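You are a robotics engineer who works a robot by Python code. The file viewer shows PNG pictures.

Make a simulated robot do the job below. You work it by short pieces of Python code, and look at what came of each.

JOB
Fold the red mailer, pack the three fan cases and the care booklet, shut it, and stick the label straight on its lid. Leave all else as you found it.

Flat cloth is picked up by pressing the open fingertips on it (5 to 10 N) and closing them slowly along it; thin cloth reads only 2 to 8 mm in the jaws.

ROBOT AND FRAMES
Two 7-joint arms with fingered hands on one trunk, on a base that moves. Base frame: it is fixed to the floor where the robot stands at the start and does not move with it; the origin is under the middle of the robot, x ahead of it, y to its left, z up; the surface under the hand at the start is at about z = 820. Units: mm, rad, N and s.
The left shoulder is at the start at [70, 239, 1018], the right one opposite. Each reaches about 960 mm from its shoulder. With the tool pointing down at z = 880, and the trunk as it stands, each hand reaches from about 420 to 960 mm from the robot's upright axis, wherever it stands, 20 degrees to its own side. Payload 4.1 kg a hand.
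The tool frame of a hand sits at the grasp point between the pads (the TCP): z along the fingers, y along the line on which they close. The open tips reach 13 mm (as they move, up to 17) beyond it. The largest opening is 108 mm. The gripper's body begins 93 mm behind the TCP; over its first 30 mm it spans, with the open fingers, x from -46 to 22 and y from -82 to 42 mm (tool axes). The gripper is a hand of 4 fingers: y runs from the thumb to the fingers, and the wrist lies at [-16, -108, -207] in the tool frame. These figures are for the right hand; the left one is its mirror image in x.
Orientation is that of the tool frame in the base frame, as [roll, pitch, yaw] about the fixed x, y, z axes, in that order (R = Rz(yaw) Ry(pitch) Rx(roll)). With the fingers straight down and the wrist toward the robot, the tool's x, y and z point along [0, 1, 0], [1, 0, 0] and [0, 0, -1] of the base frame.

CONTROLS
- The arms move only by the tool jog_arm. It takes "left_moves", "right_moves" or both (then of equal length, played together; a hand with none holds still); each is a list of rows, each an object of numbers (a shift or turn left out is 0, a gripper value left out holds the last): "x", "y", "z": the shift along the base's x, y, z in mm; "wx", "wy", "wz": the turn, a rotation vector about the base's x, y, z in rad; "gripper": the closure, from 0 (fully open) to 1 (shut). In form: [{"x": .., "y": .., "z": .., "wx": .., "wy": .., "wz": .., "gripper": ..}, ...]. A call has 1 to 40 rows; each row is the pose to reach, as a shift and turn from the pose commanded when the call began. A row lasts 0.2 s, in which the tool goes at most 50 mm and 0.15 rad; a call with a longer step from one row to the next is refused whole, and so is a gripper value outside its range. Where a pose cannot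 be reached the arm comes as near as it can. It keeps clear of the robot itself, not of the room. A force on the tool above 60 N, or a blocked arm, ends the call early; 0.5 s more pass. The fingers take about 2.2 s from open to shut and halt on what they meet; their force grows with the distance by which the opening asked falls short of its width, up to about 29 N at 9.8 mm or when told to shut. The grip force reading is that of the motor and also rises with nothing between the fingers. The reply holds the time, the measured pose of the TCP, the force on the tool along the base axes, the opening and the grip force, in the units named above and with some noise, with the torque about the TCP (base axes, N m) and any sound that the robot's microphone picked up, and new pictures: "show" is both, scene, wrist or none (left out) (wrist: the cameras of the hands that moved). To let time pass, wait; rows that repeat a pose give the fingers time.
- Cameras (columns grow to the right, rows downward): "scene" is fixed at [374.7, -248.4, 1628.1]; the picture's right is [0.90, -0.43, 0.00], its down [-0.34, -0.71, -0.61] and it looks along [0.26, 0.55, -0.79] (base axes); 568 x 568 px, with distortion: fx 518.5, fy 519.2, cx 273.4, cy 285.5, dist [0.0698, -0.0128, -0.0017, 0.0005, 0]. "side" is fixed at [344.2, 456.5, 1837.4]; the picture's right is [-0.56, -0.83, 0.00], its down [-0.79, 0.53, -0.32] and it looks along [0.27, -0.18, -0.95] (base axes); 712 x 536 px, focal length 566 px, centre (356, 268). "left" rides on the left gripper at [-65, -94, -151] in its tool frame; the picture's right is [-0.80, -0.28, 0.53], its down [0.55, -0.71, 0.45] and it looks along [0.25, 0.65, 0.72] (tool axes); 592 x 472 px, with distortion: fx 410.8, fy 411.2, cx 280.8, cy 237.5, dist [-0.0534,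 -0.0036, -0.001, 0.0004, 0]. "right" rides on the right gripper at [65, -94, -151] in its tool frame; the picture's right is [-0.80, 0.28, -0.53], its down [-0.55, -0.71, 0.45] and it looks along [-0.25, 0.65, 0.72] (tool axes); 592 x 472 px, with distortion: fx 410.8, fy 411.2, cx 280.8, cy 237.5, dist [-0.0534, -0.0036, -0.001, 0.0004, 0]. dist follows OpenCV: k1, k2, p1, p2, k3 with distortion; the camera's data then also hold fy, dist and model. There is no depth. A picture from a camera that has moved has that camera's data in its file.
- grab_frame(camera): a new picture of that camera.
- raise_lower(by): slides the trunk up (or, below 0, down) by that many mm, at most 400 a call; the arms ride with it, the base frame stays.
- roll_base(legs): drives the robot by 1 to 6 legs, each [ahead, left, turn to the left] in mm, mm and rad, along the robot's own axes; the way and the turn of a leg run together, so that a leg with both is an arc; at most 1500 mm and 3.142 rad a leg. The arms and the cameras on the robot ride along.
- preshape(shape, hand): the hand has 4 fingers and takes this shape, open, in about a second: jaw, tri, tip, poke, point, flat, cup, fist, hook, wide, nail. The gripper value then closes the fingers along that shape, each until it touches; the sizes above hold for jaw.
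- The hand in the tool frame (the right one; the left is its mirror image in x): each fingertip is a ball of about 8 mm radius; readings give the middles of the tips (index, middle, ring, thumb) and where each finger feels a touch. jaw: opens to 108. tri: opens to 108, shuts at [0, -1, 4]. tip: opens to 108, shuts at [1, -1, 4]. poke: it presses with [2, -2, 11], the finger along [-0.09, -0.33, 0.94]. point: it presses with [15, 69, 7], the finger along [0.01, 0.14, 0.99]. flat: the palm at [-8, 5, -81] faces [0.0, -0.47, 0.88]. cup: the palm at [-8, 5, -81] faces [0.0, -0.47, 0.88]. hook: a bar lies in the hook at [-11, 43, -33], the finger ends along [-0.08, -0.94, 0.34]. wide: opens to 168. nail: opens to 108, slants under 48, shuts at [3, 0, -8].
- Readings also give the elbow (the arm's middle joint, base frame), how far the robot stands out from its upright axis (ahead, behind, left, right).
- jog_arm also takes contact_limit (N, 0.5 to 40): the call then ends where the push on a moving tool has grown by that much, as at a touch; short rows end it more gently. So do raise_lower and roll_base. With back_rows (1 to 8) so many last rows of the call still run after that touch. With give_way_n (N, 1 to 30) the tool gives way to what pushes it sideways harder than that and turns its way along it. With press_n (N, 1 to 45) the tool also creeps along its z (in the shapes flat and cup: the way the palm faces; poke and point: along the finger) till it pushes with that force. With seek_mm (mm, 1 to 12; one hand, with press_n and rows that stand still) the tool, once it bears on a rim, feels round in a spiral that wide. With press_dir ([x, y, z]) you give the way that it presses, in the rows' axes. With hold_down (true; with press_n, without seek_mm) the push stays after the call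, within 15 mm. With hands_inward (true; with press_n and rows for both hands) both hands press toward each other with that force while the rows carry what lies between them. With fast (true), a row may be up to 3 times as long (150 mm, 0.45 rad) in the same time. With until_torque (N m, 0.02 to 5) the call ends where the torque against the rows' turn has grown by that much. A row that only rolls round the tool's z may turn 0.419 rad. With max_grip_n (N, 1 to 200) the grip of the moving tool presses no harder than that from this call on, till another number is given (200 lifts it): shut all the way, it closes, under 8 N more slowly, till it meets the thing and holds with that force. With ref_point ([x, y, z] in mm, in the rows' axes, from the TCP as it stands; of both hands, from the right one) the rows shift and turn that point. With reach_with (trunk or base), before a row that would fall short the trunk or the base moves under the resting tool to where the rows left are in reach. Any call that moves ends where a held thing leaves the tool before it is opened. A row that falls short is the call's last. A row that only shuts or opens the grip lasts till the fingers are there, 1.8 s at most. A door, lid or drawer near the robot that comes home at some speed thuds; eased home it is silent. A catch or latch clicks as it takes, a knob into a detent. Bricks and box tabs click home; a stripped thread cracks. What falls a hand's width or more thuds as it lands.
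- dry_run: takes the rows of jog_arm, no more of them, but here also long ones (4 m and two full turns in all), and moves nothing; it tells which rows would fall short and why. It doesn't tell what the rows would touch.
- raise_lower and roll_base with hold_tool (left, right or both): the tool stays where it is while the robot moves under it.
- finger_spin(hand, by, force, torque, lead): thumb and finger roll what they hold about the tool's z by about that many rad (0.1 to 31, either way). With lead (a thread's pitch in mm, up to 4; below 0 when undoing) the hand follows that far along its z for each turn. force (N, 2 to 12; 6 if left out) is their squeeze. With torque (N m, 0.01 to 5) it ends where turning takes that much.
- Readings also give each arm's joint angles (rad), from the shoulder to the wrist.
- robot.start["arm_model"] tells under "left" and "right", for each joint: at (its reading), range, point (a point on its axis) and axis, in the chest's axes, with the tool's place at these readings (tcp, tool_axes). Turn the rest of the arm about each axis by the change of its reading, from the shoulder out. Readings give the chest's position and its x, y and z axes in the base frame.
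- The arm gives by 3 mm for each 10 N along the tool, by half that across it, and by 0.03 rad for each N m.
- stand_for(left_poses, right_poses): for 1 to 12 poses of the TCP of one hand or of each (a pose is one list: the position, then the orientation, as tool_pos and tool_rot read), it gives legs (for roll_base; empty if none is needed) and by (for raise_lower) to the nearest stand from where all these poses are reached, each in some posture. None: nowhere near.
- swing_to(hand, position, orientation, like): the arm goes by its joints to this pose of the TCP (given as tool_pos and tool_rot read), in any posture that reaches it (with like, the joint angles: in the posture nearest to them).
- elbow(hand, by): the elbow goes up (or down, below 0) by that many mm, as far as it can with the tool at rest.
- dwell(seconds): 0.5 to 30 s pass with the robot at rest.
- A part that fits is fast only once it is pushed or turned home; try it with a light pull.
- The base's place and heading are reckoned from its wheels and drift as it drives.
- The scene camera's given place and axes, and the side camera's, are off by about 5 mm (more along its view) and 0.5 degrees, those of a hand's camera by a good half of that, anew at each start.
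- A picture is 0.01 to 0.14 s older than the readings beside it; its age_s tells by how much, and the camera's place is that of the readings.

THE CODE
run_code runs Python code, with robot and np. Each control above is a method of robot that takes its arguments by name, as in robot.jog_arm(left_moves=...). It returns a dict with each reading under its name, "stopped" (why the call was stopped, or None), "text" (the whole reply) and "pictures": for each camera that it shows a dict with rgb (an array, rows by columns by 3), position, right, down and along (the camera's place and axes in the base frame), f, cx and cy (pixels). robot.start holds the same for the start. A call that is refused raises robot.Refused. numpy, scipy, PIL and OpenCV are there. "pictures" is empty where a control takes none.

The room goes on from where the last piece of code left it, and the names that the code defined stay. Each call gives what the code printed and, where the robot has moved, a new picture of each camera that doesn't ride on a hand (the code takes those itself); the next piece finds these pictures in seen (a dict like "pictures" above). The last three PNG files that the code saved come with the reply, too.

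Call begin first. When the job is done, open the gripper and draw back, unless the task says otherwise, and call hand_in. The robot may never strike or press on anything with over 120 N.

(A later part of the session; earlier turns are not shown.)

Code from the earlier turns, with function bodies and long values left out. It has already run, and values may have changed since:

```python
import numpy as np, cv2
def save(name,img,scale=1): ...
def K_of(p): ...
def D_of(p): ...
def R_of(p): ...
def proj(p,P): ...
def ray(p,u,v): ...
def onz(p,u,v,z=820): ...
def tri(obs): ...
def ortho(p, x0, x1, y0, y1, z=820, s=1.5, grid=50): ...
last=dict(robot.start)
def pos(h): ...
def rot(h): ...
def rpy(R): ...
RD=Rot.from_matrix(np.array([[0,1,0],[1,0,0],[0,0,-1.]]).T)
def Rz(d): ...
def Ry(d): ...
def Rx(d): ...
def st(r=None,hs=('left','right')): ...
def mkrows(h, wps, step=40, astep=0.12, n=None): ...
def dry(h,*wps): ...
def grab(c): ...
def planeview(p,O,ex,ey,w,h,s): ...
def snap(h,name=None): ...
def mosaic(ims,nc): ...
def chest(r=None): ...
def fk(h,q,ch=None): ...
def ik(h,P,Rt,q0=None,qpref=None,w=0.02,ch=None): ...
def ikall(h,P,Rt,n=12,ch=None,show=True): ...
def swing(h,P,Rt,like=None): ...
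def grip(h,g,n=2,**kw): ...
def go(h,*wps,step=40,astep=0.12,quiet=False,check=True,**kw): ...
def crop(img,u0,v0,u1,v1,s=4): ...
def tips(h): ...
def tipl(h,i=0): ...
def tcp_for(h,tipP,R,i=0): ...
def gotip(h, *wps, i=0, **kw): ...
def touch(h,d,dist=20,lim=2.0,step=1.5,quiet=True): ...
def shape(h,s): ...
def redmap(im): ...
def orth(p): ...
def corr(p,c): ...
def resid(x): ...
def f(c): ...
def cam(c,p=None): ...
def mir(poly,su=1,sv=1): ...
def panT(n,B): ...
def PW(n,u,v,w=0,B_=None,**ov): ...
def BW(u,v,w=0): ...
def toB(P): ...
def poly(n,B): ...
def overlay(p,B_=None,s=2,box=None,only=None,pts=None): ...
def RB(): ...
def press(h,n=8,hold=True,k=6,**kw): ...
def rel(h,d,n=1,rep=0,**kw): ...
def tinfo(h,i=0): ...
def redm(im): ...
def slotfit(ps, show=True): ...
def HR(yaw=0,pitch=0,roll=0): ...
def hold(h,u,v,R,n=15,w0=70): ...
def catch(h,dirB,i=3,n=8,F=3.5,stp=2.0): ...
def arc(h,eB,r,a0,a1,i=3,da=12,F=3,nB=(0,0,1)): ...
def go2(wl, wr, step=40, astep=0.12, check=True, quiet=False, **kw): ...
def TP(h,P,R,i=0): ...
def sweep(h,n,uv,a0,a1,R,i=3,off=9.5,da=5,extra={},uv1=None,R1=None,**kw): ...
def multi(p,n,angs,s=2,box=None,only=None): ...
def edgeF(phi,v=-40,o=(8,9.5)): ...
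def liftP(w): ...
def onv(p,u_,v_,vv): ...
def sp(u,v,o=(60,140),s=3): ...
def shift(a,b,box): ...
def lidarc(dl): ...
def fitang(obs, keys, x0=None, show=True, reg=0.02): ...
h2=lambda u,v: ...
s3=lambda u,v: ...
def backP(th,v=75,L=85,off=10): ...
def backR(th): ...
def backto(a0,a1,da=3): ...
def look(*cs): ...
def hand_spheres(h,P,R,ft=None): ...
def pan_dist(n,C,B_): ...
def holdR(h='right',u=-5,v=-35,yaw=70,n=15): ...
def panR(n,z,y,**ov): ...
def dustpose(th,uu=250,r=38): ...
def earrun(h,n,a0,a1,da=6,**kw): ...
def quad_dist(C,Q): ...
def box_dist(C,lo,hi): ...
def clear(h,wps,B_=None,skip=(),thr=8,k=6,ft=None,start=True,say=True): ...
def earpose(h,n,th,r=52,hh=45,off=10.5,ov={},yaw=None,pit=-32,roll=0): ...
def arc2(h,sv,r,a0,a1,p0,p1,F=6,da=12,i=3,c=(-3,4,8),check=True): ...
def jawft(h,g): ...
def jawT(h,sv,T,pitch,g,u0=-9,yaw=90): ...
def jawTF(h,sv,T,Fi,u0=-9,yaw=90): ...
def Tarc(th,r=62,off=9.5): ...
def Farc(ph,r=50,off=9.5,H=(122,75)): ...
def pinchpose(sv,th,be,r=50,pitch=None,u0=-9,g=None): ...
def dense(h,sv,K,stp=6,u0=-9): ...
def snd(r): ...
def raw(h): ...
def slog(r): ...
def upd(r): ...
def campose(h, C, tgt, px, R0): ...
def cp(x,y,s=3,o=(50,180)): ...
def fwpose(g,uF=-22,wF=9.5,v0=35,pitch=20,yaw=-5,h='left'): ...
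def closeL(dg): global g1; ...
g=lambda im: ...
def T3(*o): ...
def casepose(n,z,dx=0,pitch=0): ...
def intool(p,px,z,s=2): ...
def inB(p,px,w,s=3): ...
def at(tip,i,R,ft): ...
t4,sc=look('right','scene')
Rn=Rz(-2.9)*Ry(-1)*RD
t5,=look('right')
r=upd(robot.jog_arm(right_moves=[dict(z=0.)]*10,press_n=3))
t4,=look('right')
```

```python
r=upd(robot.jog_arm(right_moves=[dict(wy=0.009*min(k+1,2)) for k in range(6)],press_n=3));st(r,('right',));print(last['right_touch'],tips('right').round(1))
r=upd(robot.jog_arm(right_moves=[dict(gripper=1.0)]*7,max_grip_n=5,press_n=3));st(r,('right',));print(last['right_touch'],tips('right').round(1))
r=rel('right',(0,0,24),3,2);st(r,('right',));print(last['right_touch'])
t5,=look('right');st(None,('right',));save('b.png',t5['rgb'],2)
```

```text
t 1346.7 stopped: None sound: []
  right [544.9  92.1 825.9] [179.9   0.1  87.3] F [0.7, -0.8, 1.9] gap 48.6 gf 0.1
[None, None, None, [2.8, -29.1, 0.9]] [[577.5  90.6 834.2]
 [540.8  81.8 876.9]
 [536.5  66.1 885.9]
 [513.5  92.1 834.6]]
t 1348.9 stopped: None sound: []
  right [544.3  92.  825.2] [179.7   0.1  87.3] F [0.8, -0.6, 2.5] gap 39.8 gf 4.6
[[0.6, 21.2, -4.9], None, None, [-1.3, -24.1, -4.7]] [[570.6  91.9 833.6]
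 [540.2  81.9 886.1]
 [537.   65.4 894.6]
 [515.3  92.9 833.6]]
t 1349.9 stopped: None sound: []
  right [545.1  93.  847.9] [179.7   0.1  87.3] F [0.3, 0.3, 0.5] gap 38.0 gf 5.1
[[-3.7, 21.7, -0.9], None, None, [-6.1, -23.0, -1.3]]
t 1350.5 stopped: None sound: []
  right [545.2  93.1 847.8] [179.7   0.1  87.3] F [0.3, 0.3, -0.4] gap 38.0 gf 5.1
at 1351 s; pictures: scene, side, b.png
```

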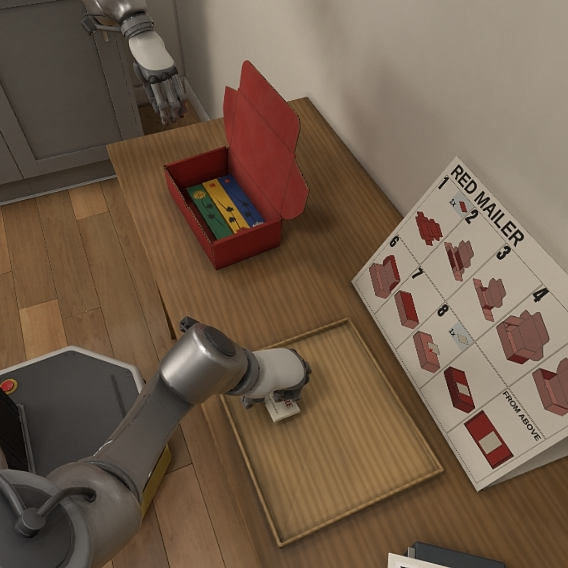

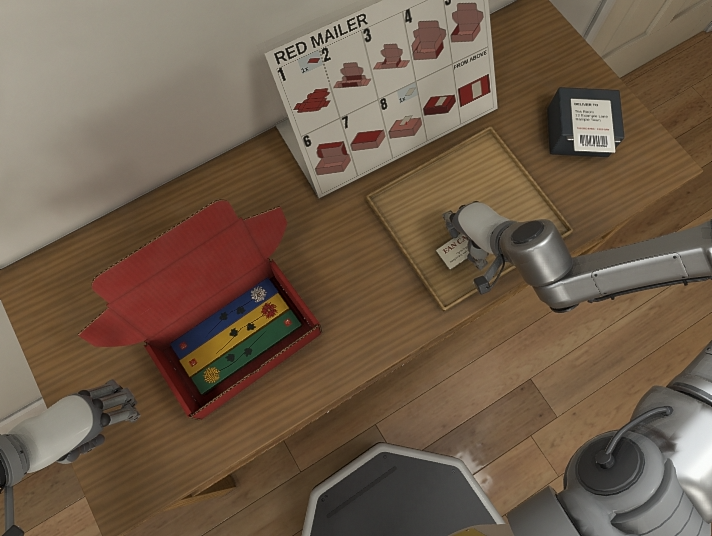

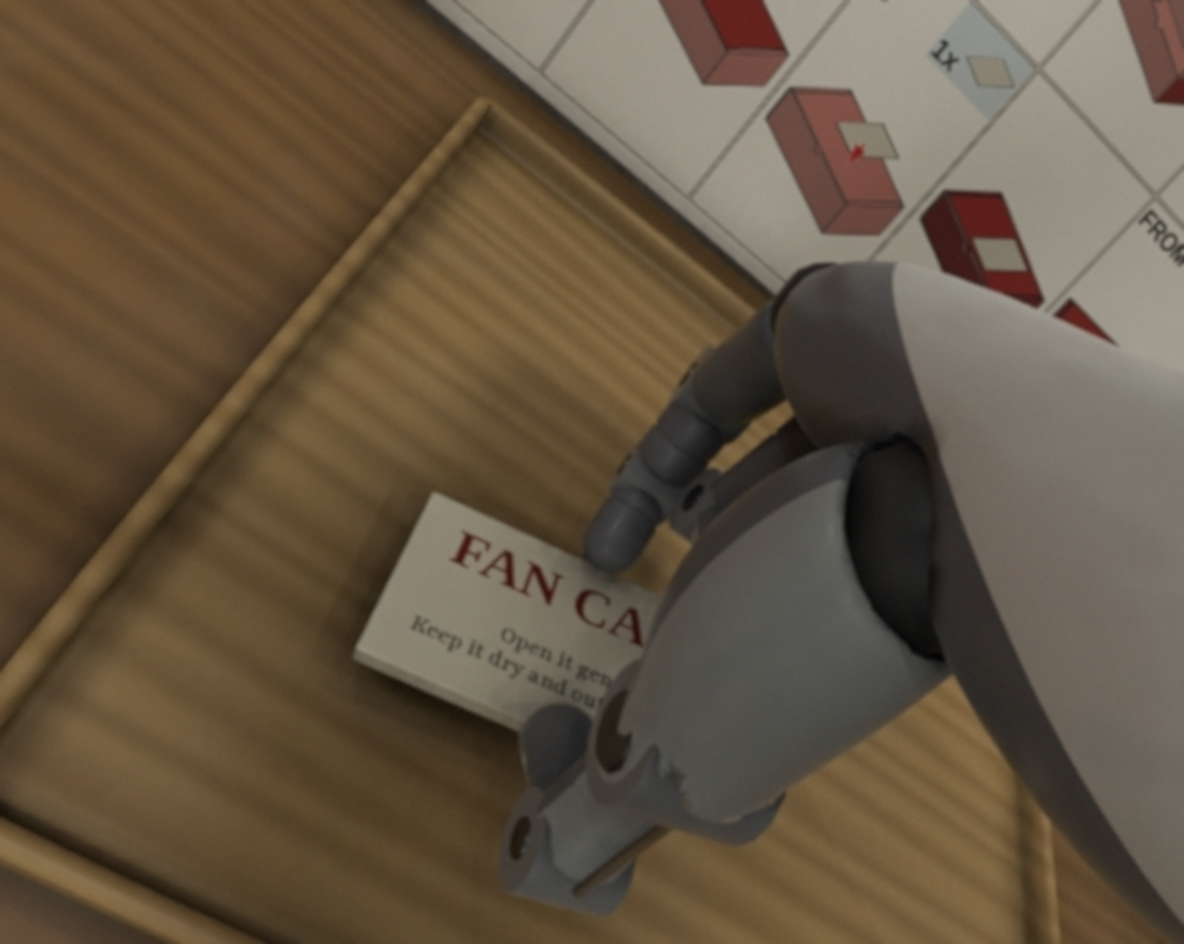

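```python
r=rel('right',(0,0,16),2,2);upd(robot.dwell(seconds=2.5));st(None,('right',));print(last['right_touch'],last['right_fingertips'])
t6,sc=look('right','scene');save('b.png',t6['rgb'],2);save('a.png',crop(sc['rgb'],220,340,340,450,8))
```

```text
t 1353.9 stopped: None sound: []
  right [544.9  92.6 864.9] [179.7   0.1  87.3] F [0.1, -0.7, -0.2] gap 38.0 gf 4.4
[[-4.0, 22.1, -1.1], None, None, [-5.9, -22.7, -0.9]] [[1.1, 25.3, -8.0], [-10.3, -3.3, -60.9], [-27.0, -5.7, -69.4], [-1.2, -28.5, -9.4]]
at 1355 s; pictures: scene, side, b.png, a.png
```

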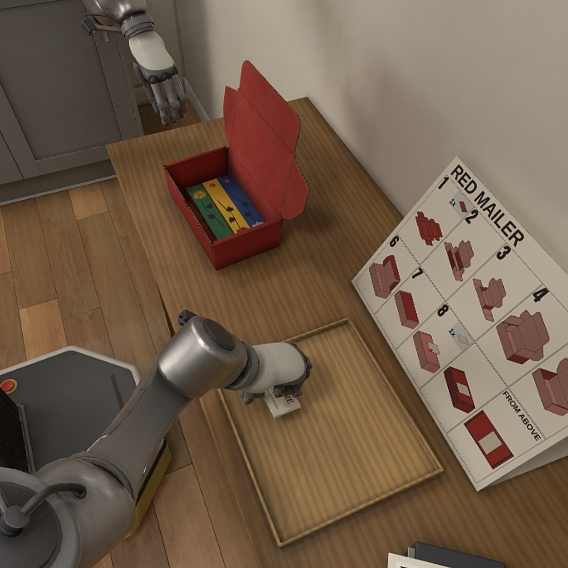

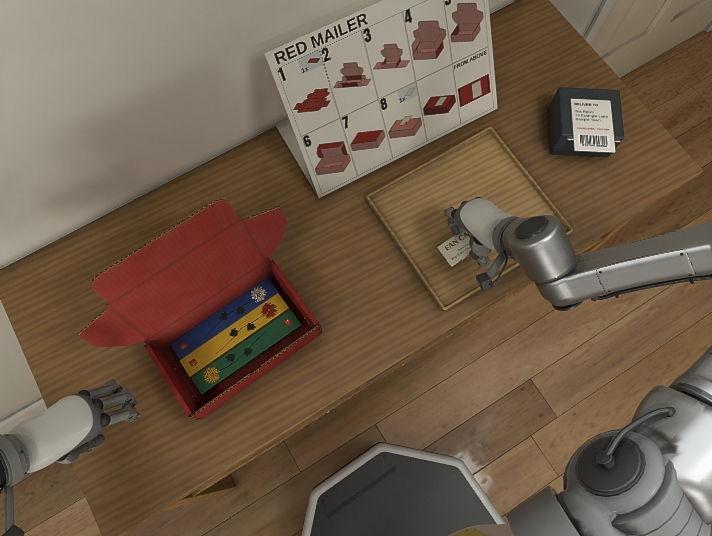

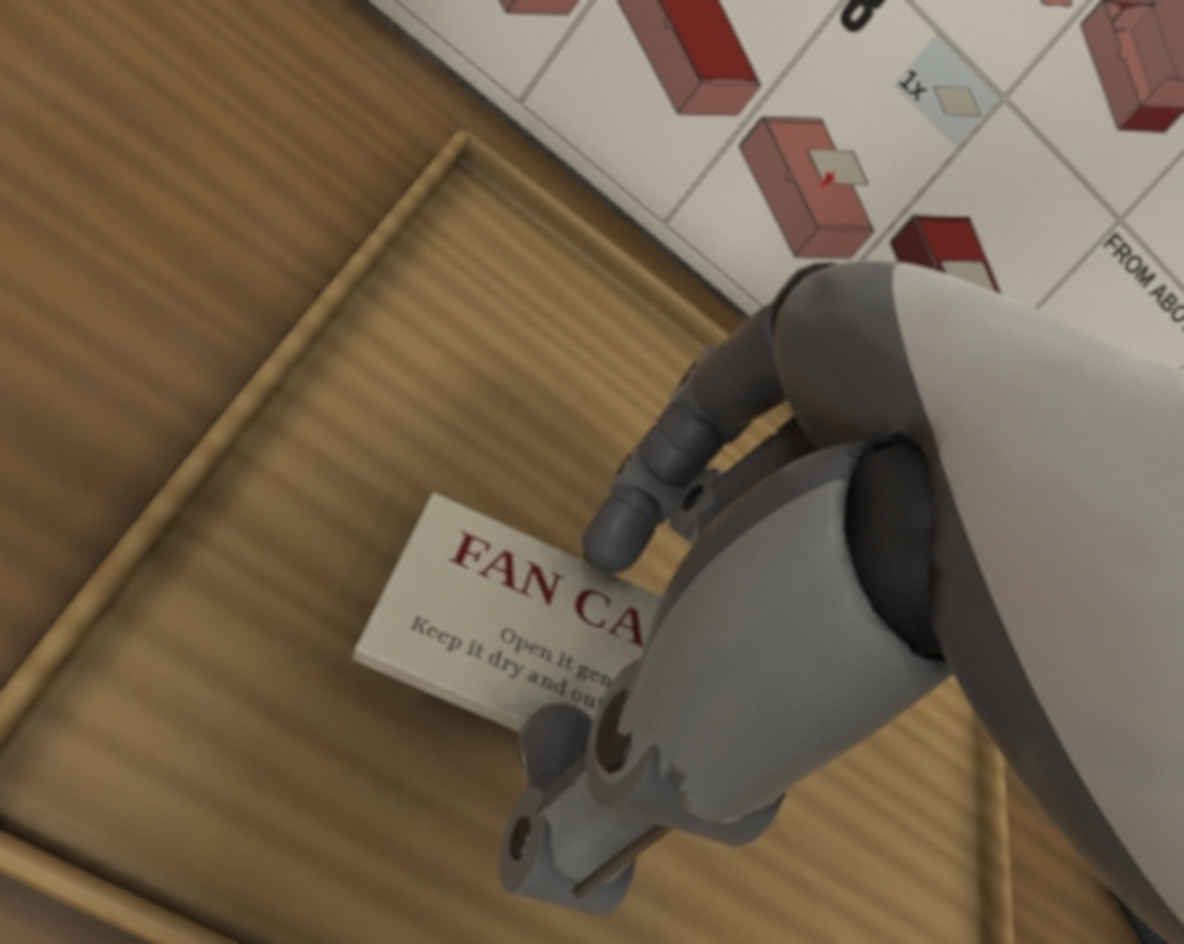

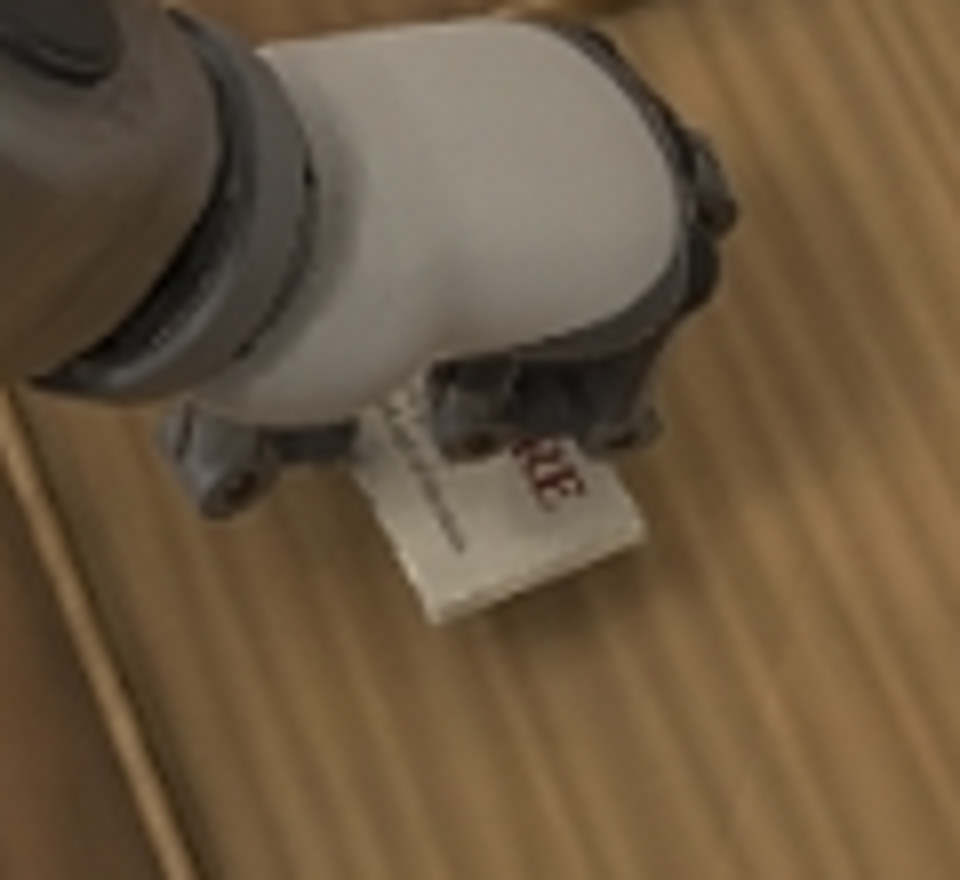

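```python
Rc=HR(0)
wp=[((560,200,872),Rz(0)*RD),(BW(-5,-215,70),Rc),(BW(-3,-190,112),Rc),(BW(0,0,112),Rc)]
clear('right',wp,thr=12)
r=go('right',*wp[:3],step=12);print(last['right_touch'])
r=go('right',*wp[3:],step=12);print(last['right_touch'])
b1,=look('right');save('a.png',g(overlay(b1,s=2)))
```

```text
clear right {}
t 1358.3 stopped: stopped in row 17 (right hand): the held thing left the tool; the commanded pose is now the measured one sound: []
  right [594.4 255.3 881.2] [-179.7    0.    91.4] F [0.2, 0.0, -0.6] gap 18.5 gf 0.1
None
t 1364.3 stopped: None sound: []
  right [624.5 526.  933.7] [-179.6   -0.1   92.8] F [0.4, -0.6, -0.3] gap 0.0 gf 4.5
None
at 1365 s; pictures: scene, side, a.png
```

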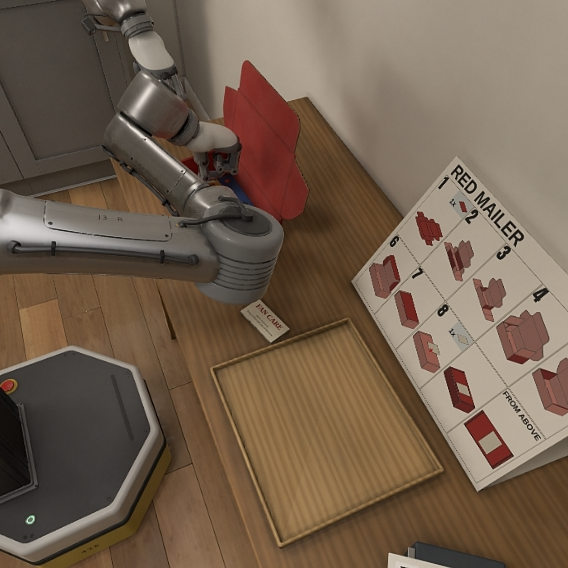

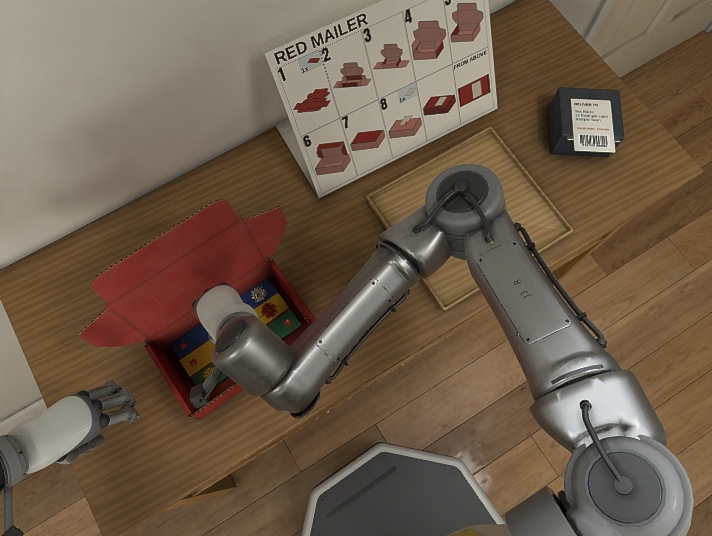

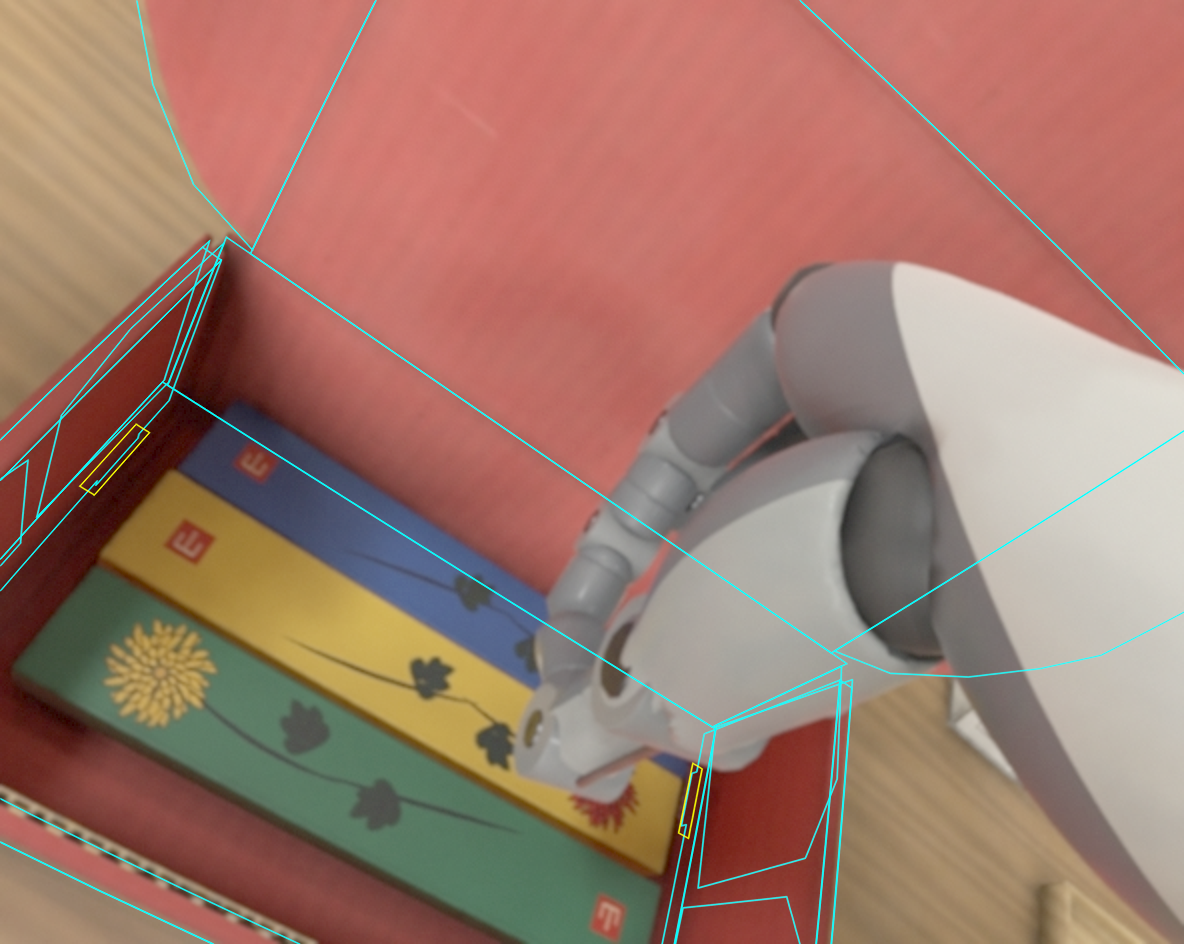

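```python
wp=[(BW(-20,-100,150),HR()),((530,200,930),Ry(10)*RD)]
clear('right',wp);go('right',*wp);shape('right','jaw')
t4,sd,sc=look('right','side','scene')
save('a.png',t4['rgb'],2);save('b.png',np.hstack([ortho(p,420,680,120,380,z=826,s=3.5,grid=20) for p in (t4,sc)]))
print({k:last[k] for k in last if 'stand' in k or 'base' in k or 'chest' in k or 'out' in k})
Rup=Rz(180)*Ry(90)*RD;Rdn=Ry(-90)*RD
print(Rup.as_matrix().round(1))
for nm,R in(('up',Rup),('dn',Rdn)):
  for yw in(0,30,60):
    print(nm,yw);ikall('right',np.array([432,235,823.]),Rz(yw)*R,n=10)
```

```text
clear right {}
t 1368.3 stopped: None sound: []
  right [530.1 198.7 929.4] [-170.2    0.1   89.8] F [-0.4, -0.1, -0.1] gap 0.0 gf 5.4
{'stands out': [558.0, 289.0, 641.0, 619.0], 'chest position': [80.1, 500.1, 1242.6], 'chest axes': [[1.0, -0.0043, -0.003], [0.0043, 1.0, -0.0002], [0.003, 0.0002, 1.0]], "right joints allow a turn about the tool's z of": [1.396, -4.363], "left joints allow a turn about the tool's z of": [6.283, -2.618], 'right hand out of reach, approached as far as the arm can': 'row 6 (row 6: joint 7 at its end (1 is at the shoulder); short by 18.0 mm and 0.052 rad)', 'left hand out of reach, approached as far as the arm can': 'row 1'}
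[[-0. -0.  1.]
 [-1.  0. -0.]
 [ 0. -1. -0.]]
up 0
right [-0.8  -0.08  0.11  2.28 -2.58  0.69 -0.59] elbow [-103.  315.  948.] wrist [225. 251. 931.]
right [-0.46  0.82 -0.5   2.46  2.81  0.96  0.98] elbow [  7.  -2. 994.] wrist [225. 251. 930.]
right [-0.21  0.98 -1.18  2.25 -0.86 -1.13 -1.5 ] elbow [  86.  -41. 1009.] wrist [225. 251. 931.]
right [-0.45  0.81 -0.88  2.25 -0.82 -0.95 -1.76] elbow [  3.   8. 986.] wrist [225. 251. 931.]
up 30
right [-0.68  0.56 -0.02  2.12 -2.02  0.6  -0.81] elbow [-77.  78. 981.] wrist [245. 146. 931.]
right [ 0.07  1.36 -1.41  2.15 -1.14 -0.62 -1.15] elbow [ 166. -109. 1131.] wrist [245. 146. 931.]
right [ 0.34  1.4  -1.47  2.46  2.51  0.77  1.61] elbow [ 222. -109. 1157.] wrist [245. 146. 931.]
right [-0.25  1.26 -1.02  2.15 -1.04 -0.46 -1.38] elbow [  96.  -97. 1104.] wrist [245. 146. 931.]
up 60
right [-0.51  0.82 -0.12  1.91 -1.46  0.82 -1.41] elbow [  -0.  -10. 1006.] wrist [314.  64. 931.]
right [ 0.74  1.46 -1.85  1.98 -2.2  -0.34 -0.08] elbow [ 273. -106. 1215.] wrist [314.  64. 931.]
right [ 0.4   1.52 -1.45  2.32  2.12  0.14  1.8 ] elbow [ 220. -118. 1206.] wrist [314.  64. 931.]
right [-0.38  1.19 -0.57  1.95 -0.99  0.37 -1.69] elbow [  67.  -88. 1094.] wrist [314.  64. 931.]
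right [-0.45  1.06 -0.38  1.92 -1.22  0.54 -1.51] elbow [  38.  -64. 1062.] wrist [314.  64. 931.]
dn 0
right [-0.59  0.14 -0.33  1.66  0.14  1.16 -0.18] elbow [-51. 231. 910.] wrist [225. 219. 715.]
right [-0.15  0.76 -1.03  1.47 -2.13 -1.66  2.59] elbow [106.  14. 949.] wrist [225. 219. 715.]
right [-0.57 -0.26  0.45  1.73  2.63 -1.24 -2.47] elbow [-20. 357. 907.] wrist [225. 219. 715.]
right [-0.34  0.66 -0.93  1.79  0.8   1.45 -0.78] elbow [ 31.  49. 940.] wrist [225. 219. 715.]
right [-0.47  0.51 -0.71  1.76  0.62  1.3  -0.61] elbow [-15. 102. 928.] wrist [225. 219. 715.]
dn 30
right [-0.48  0.18 -0.09  1.47 -0.3   1.34  0.51] elbow [-11. 202. 894.] wrist [261. 117. 715.]
right [ 0.17  0.97 -1.42  1.38 -2.16 -1.75  2.93] elbow [ 207.  -37. 1005.] wrist [261. 117. 715.]
right [-0.44 -0.05  0.5   1.67  2.48 -1.45 -2.02] elbow [  6. 271. 883.] wrist [261. 118. 715.]
right [-0.31  0.75 -0.52  1.46 -2.73 -1.38 -2.95] elbow [ 58.  12. 960.] wrist [261. 118. 715.]
right [-0.37  0.69 -0.72  1.62  0.39  1.32 -0.09] elbow [ 27.  38. 949.] wrist [261. 117. 715.]
dn 60
right [-0.26  0.5  -0.34  1.28 -0.23  1.58  0.7 ] elbow [ 69.  86. 907.] wrist [343.  48. 715.]
right [-0.03  0.91 -1.08  1.42  0.36  1.58  0.18] elbow [147. -25. 983.] wrist [343.  48. 715.]
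right [-0.26  0.2   0.41  1.47  2.5  -1.72 -1.77] elbow [ 68. 172. 876.] wrist [343.  48. 715.]
right [ 0.11  0.96 -1.02  1.25 -2.68 -1.66 -2.74] elbow [ 199.  -39. 1005.] wrist [343.  48. 715.]
right [-0.17  0.76 -0.76  1.37  0.13  1.54  0.39] elbow [103.  11. 951.] wrist [343.  48. 715.]
at 1371 s; pictures: scene, side, a.png, b.png
```

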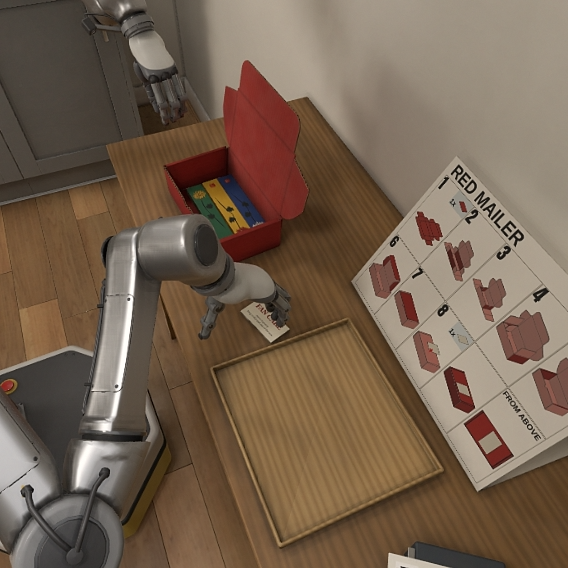

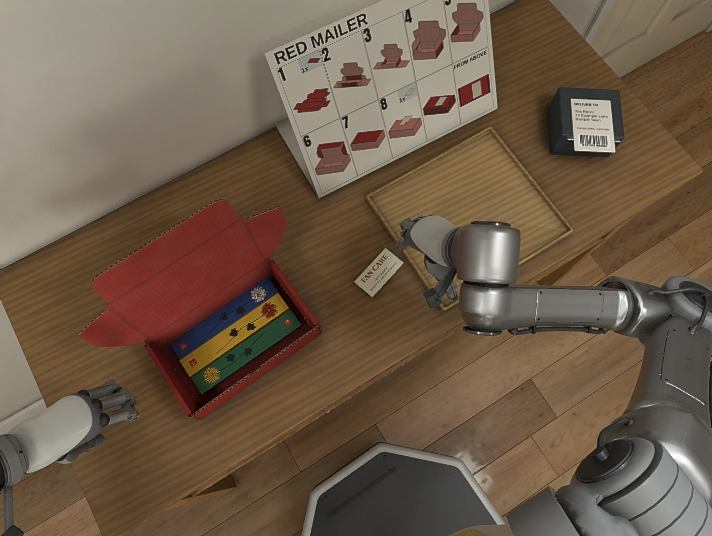

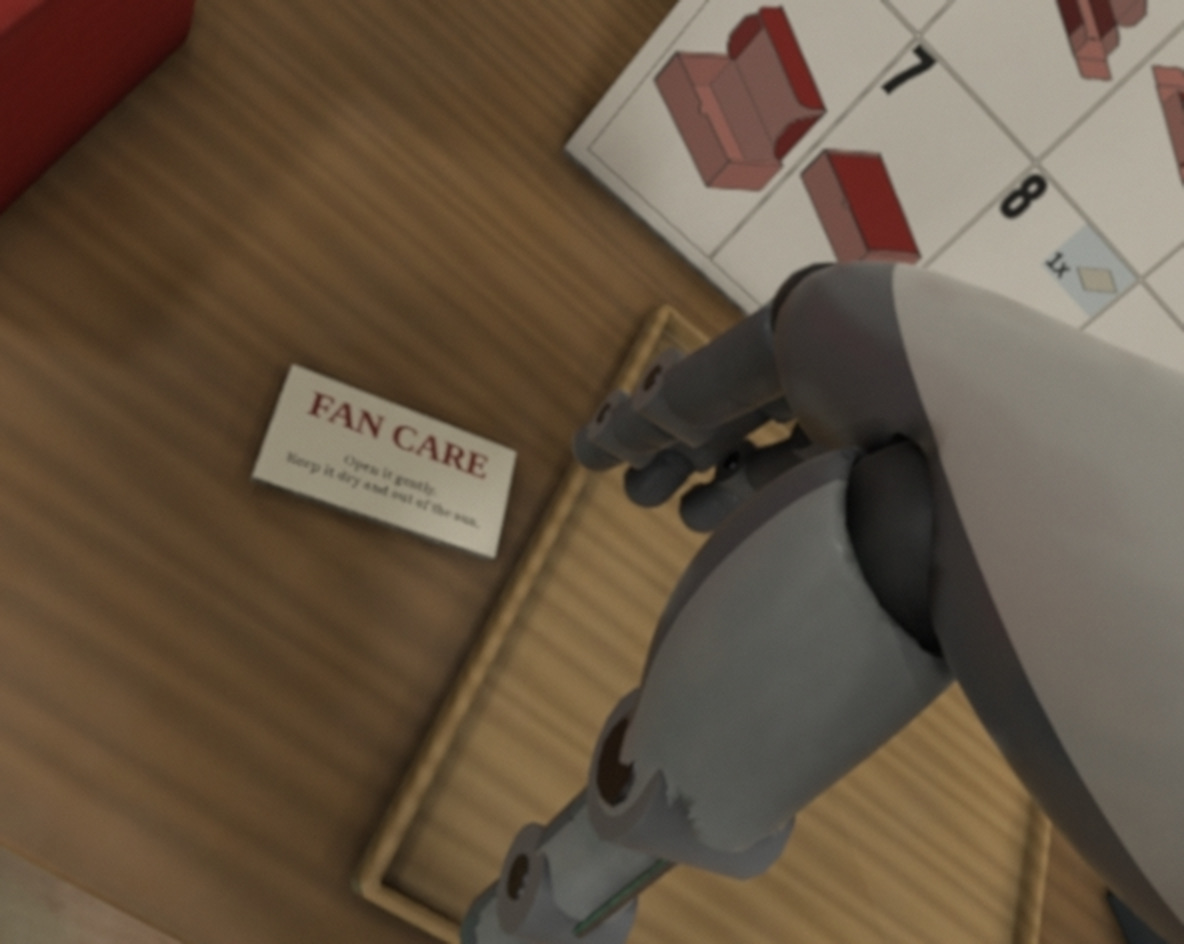

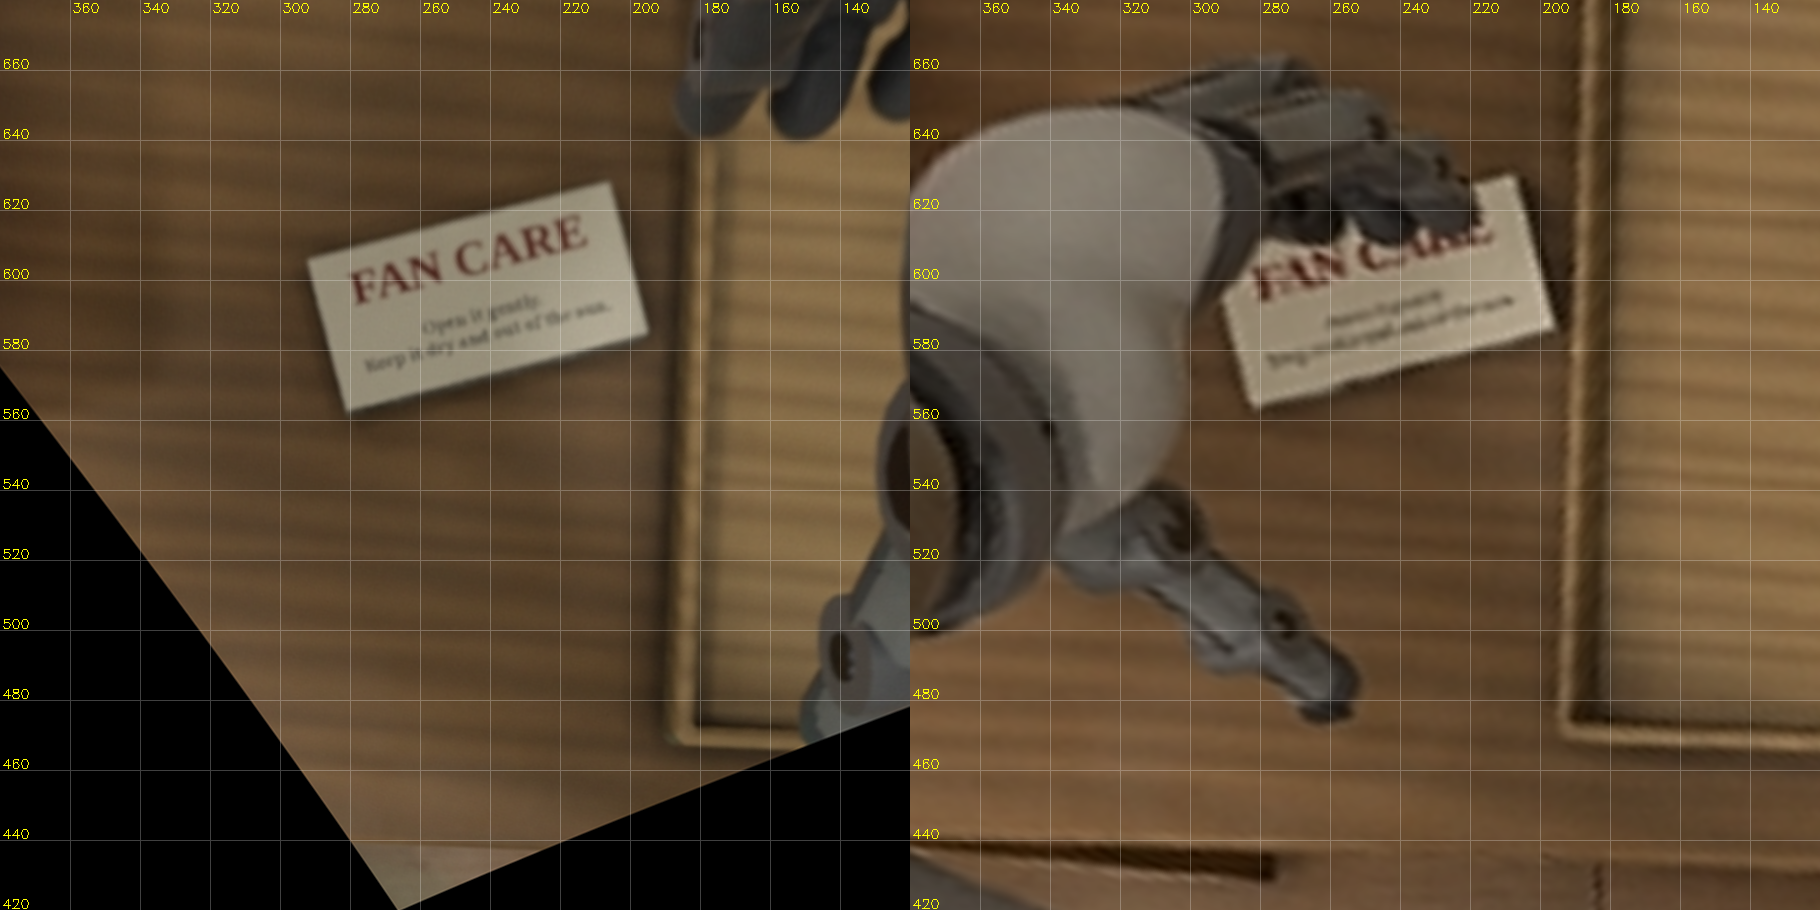

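```python
ab=14.2;Cb=np.array([595.5,243.5,0])
Rb=Rz(ab)*Ry(-0.5)*RD
P=Cb+Rz(ab).apply([0.5,-13,0])+[0,0,846]
grip('right',0.45,1,max_grip_n=200)
print(P)
go('right',(P+[0,0,35],Rb,0.45),(P,Rb),(P,Rb),step=15)
t4,=look('right');save('a.png',t4['rgb'],2);print(tips('right').round(1))
```

```text
[599.17371869 231.01986414 846.        ]
t 1374.6 stopped: None sound: []
  right [599.3 232.1 846. ] [179.7   0.2 104.5] F [0.0, 0.2, 0.6] gap 59.7 gf 0.1
[[634.4 249.3 842.8]
 [638.4 231.6 842.7]
 [643.2 215.  845.5]
 [564.3 218.2 842.8]]
at 1375 s; pictures: scene, side, a.png
```

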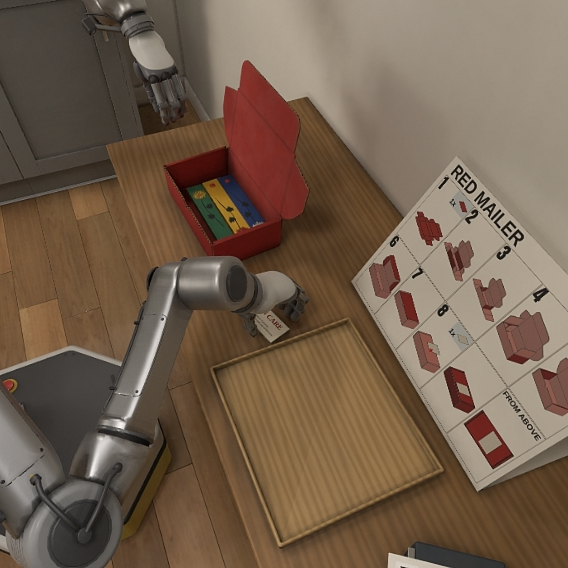

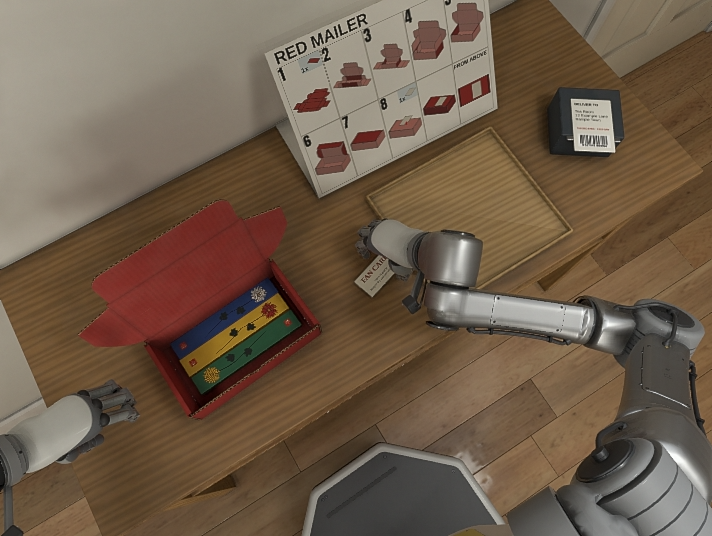

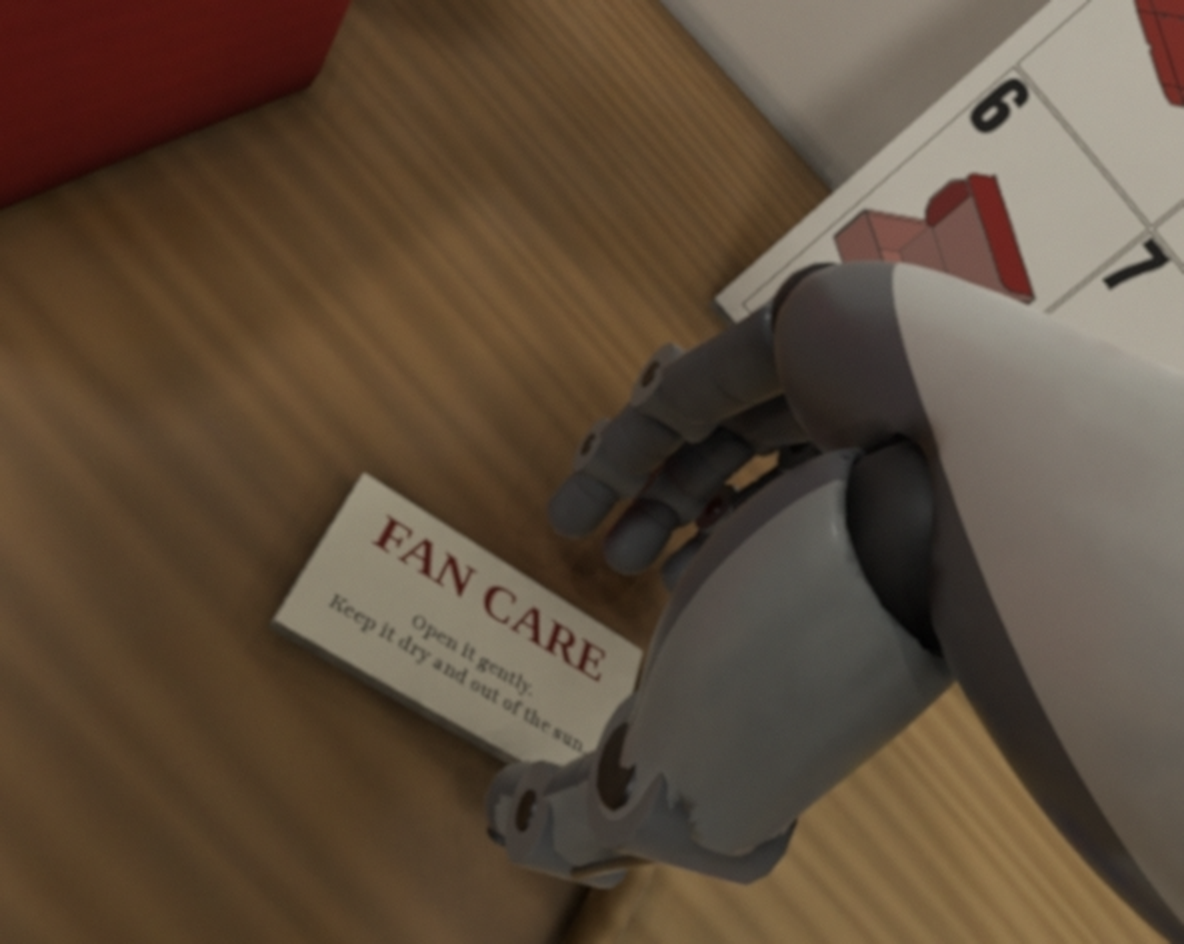

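```python
r=touch('right',(0,0,-1),dist=18,lim=1.5,step=1);st(r,('right',))
r=upd(robot.jog_arm(right_moves=[dict(z=0.)]*4,press_n=1.5,press_dir=[0,0,-1]))
r=upd(robot.jog_arm(right_moves=[dict(gripper=1.0)]*7,max_grip_n=4));st(r,('right',));print(last['right_touch'],tips('right').round(1))
z=pos('right')[2]
def bkp(C,a): return (np.array([C[0],C[1],z])+Rz(a).apply([0.5,-13,0]),Rz(a)*Ry(-0.5)*RD)
wp=[bkp((585,275),25),bkp((550,285),65),bkp((505,280),105)]
clear('right',wp,skip=('table',))
r=go('right',*wp,step=6,astep=0.06,press_n=4,press_dir=[0,0,-1]);print(last['right_touch'],last['right_joint angles'])
t4,sc=look('right','scene');st(None,('right',))
save('a.png',t4['rgb'],2);save('b.png',np.hstack([ortho(p,400,600,160,380,z=825.5,s=4,grid=20) for p in (t4,sc)]))
```

```text
t 1379.0 stopped: stopped in row 16 (right hand): the force on the tool changed by as much as was asked; the commanded pose now lies on the row's line, as far along as the tool got sound: []
  right [598.9 230.8 832.2] [179.7   0.2 104.5] F [-0.4, 0.4, 0.2] gap 59.5 gf 0.1
t 1382.2 stopped: None sound: []
  right [597.3 231.6 833.6] [179.6   0.5 104.4] F [0.4, 0.1, 4.0] gap 37.0 gf 4.0
[[7.8, 18.1, 7.0], [-9.7, 16.8, 7.6], [-29.1, 15.5, 8.9], [-1.6, -30.2, 7.4]] [[617.2 244.6 830.3]
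 [621.4 227.6 829.9]
 [621.5 209.  834.4]
 [564.5 220.2 830.4]]
clear right {'table': (1.9, 'tip1', 3.0)}
t 1388.7 stopped: None sound: []
  right [520.7 283.5 834.6] [ 179.3   -0.1 -165.4] F [1.5, 0.7, 4.9] gap 36.7 gf 3.8
[[8.8, 18.0, 8.6], [-10.1, 17.3, 7.7], None, [-2.8, -28.1, 7.9]] [0.529, 1.107, -0.845, 2.152, 1.614, -1.098, -0.937]
t 1389.3 stopped: None sound: []
  right [520.7 283.5 834.7] [ 179.3   -0.1 -165.4] F [0.7, 0.1, 5.2] gap 35.6 gf 4.0
at 1389 s; pictures: scene, side, a.png, b.png
```

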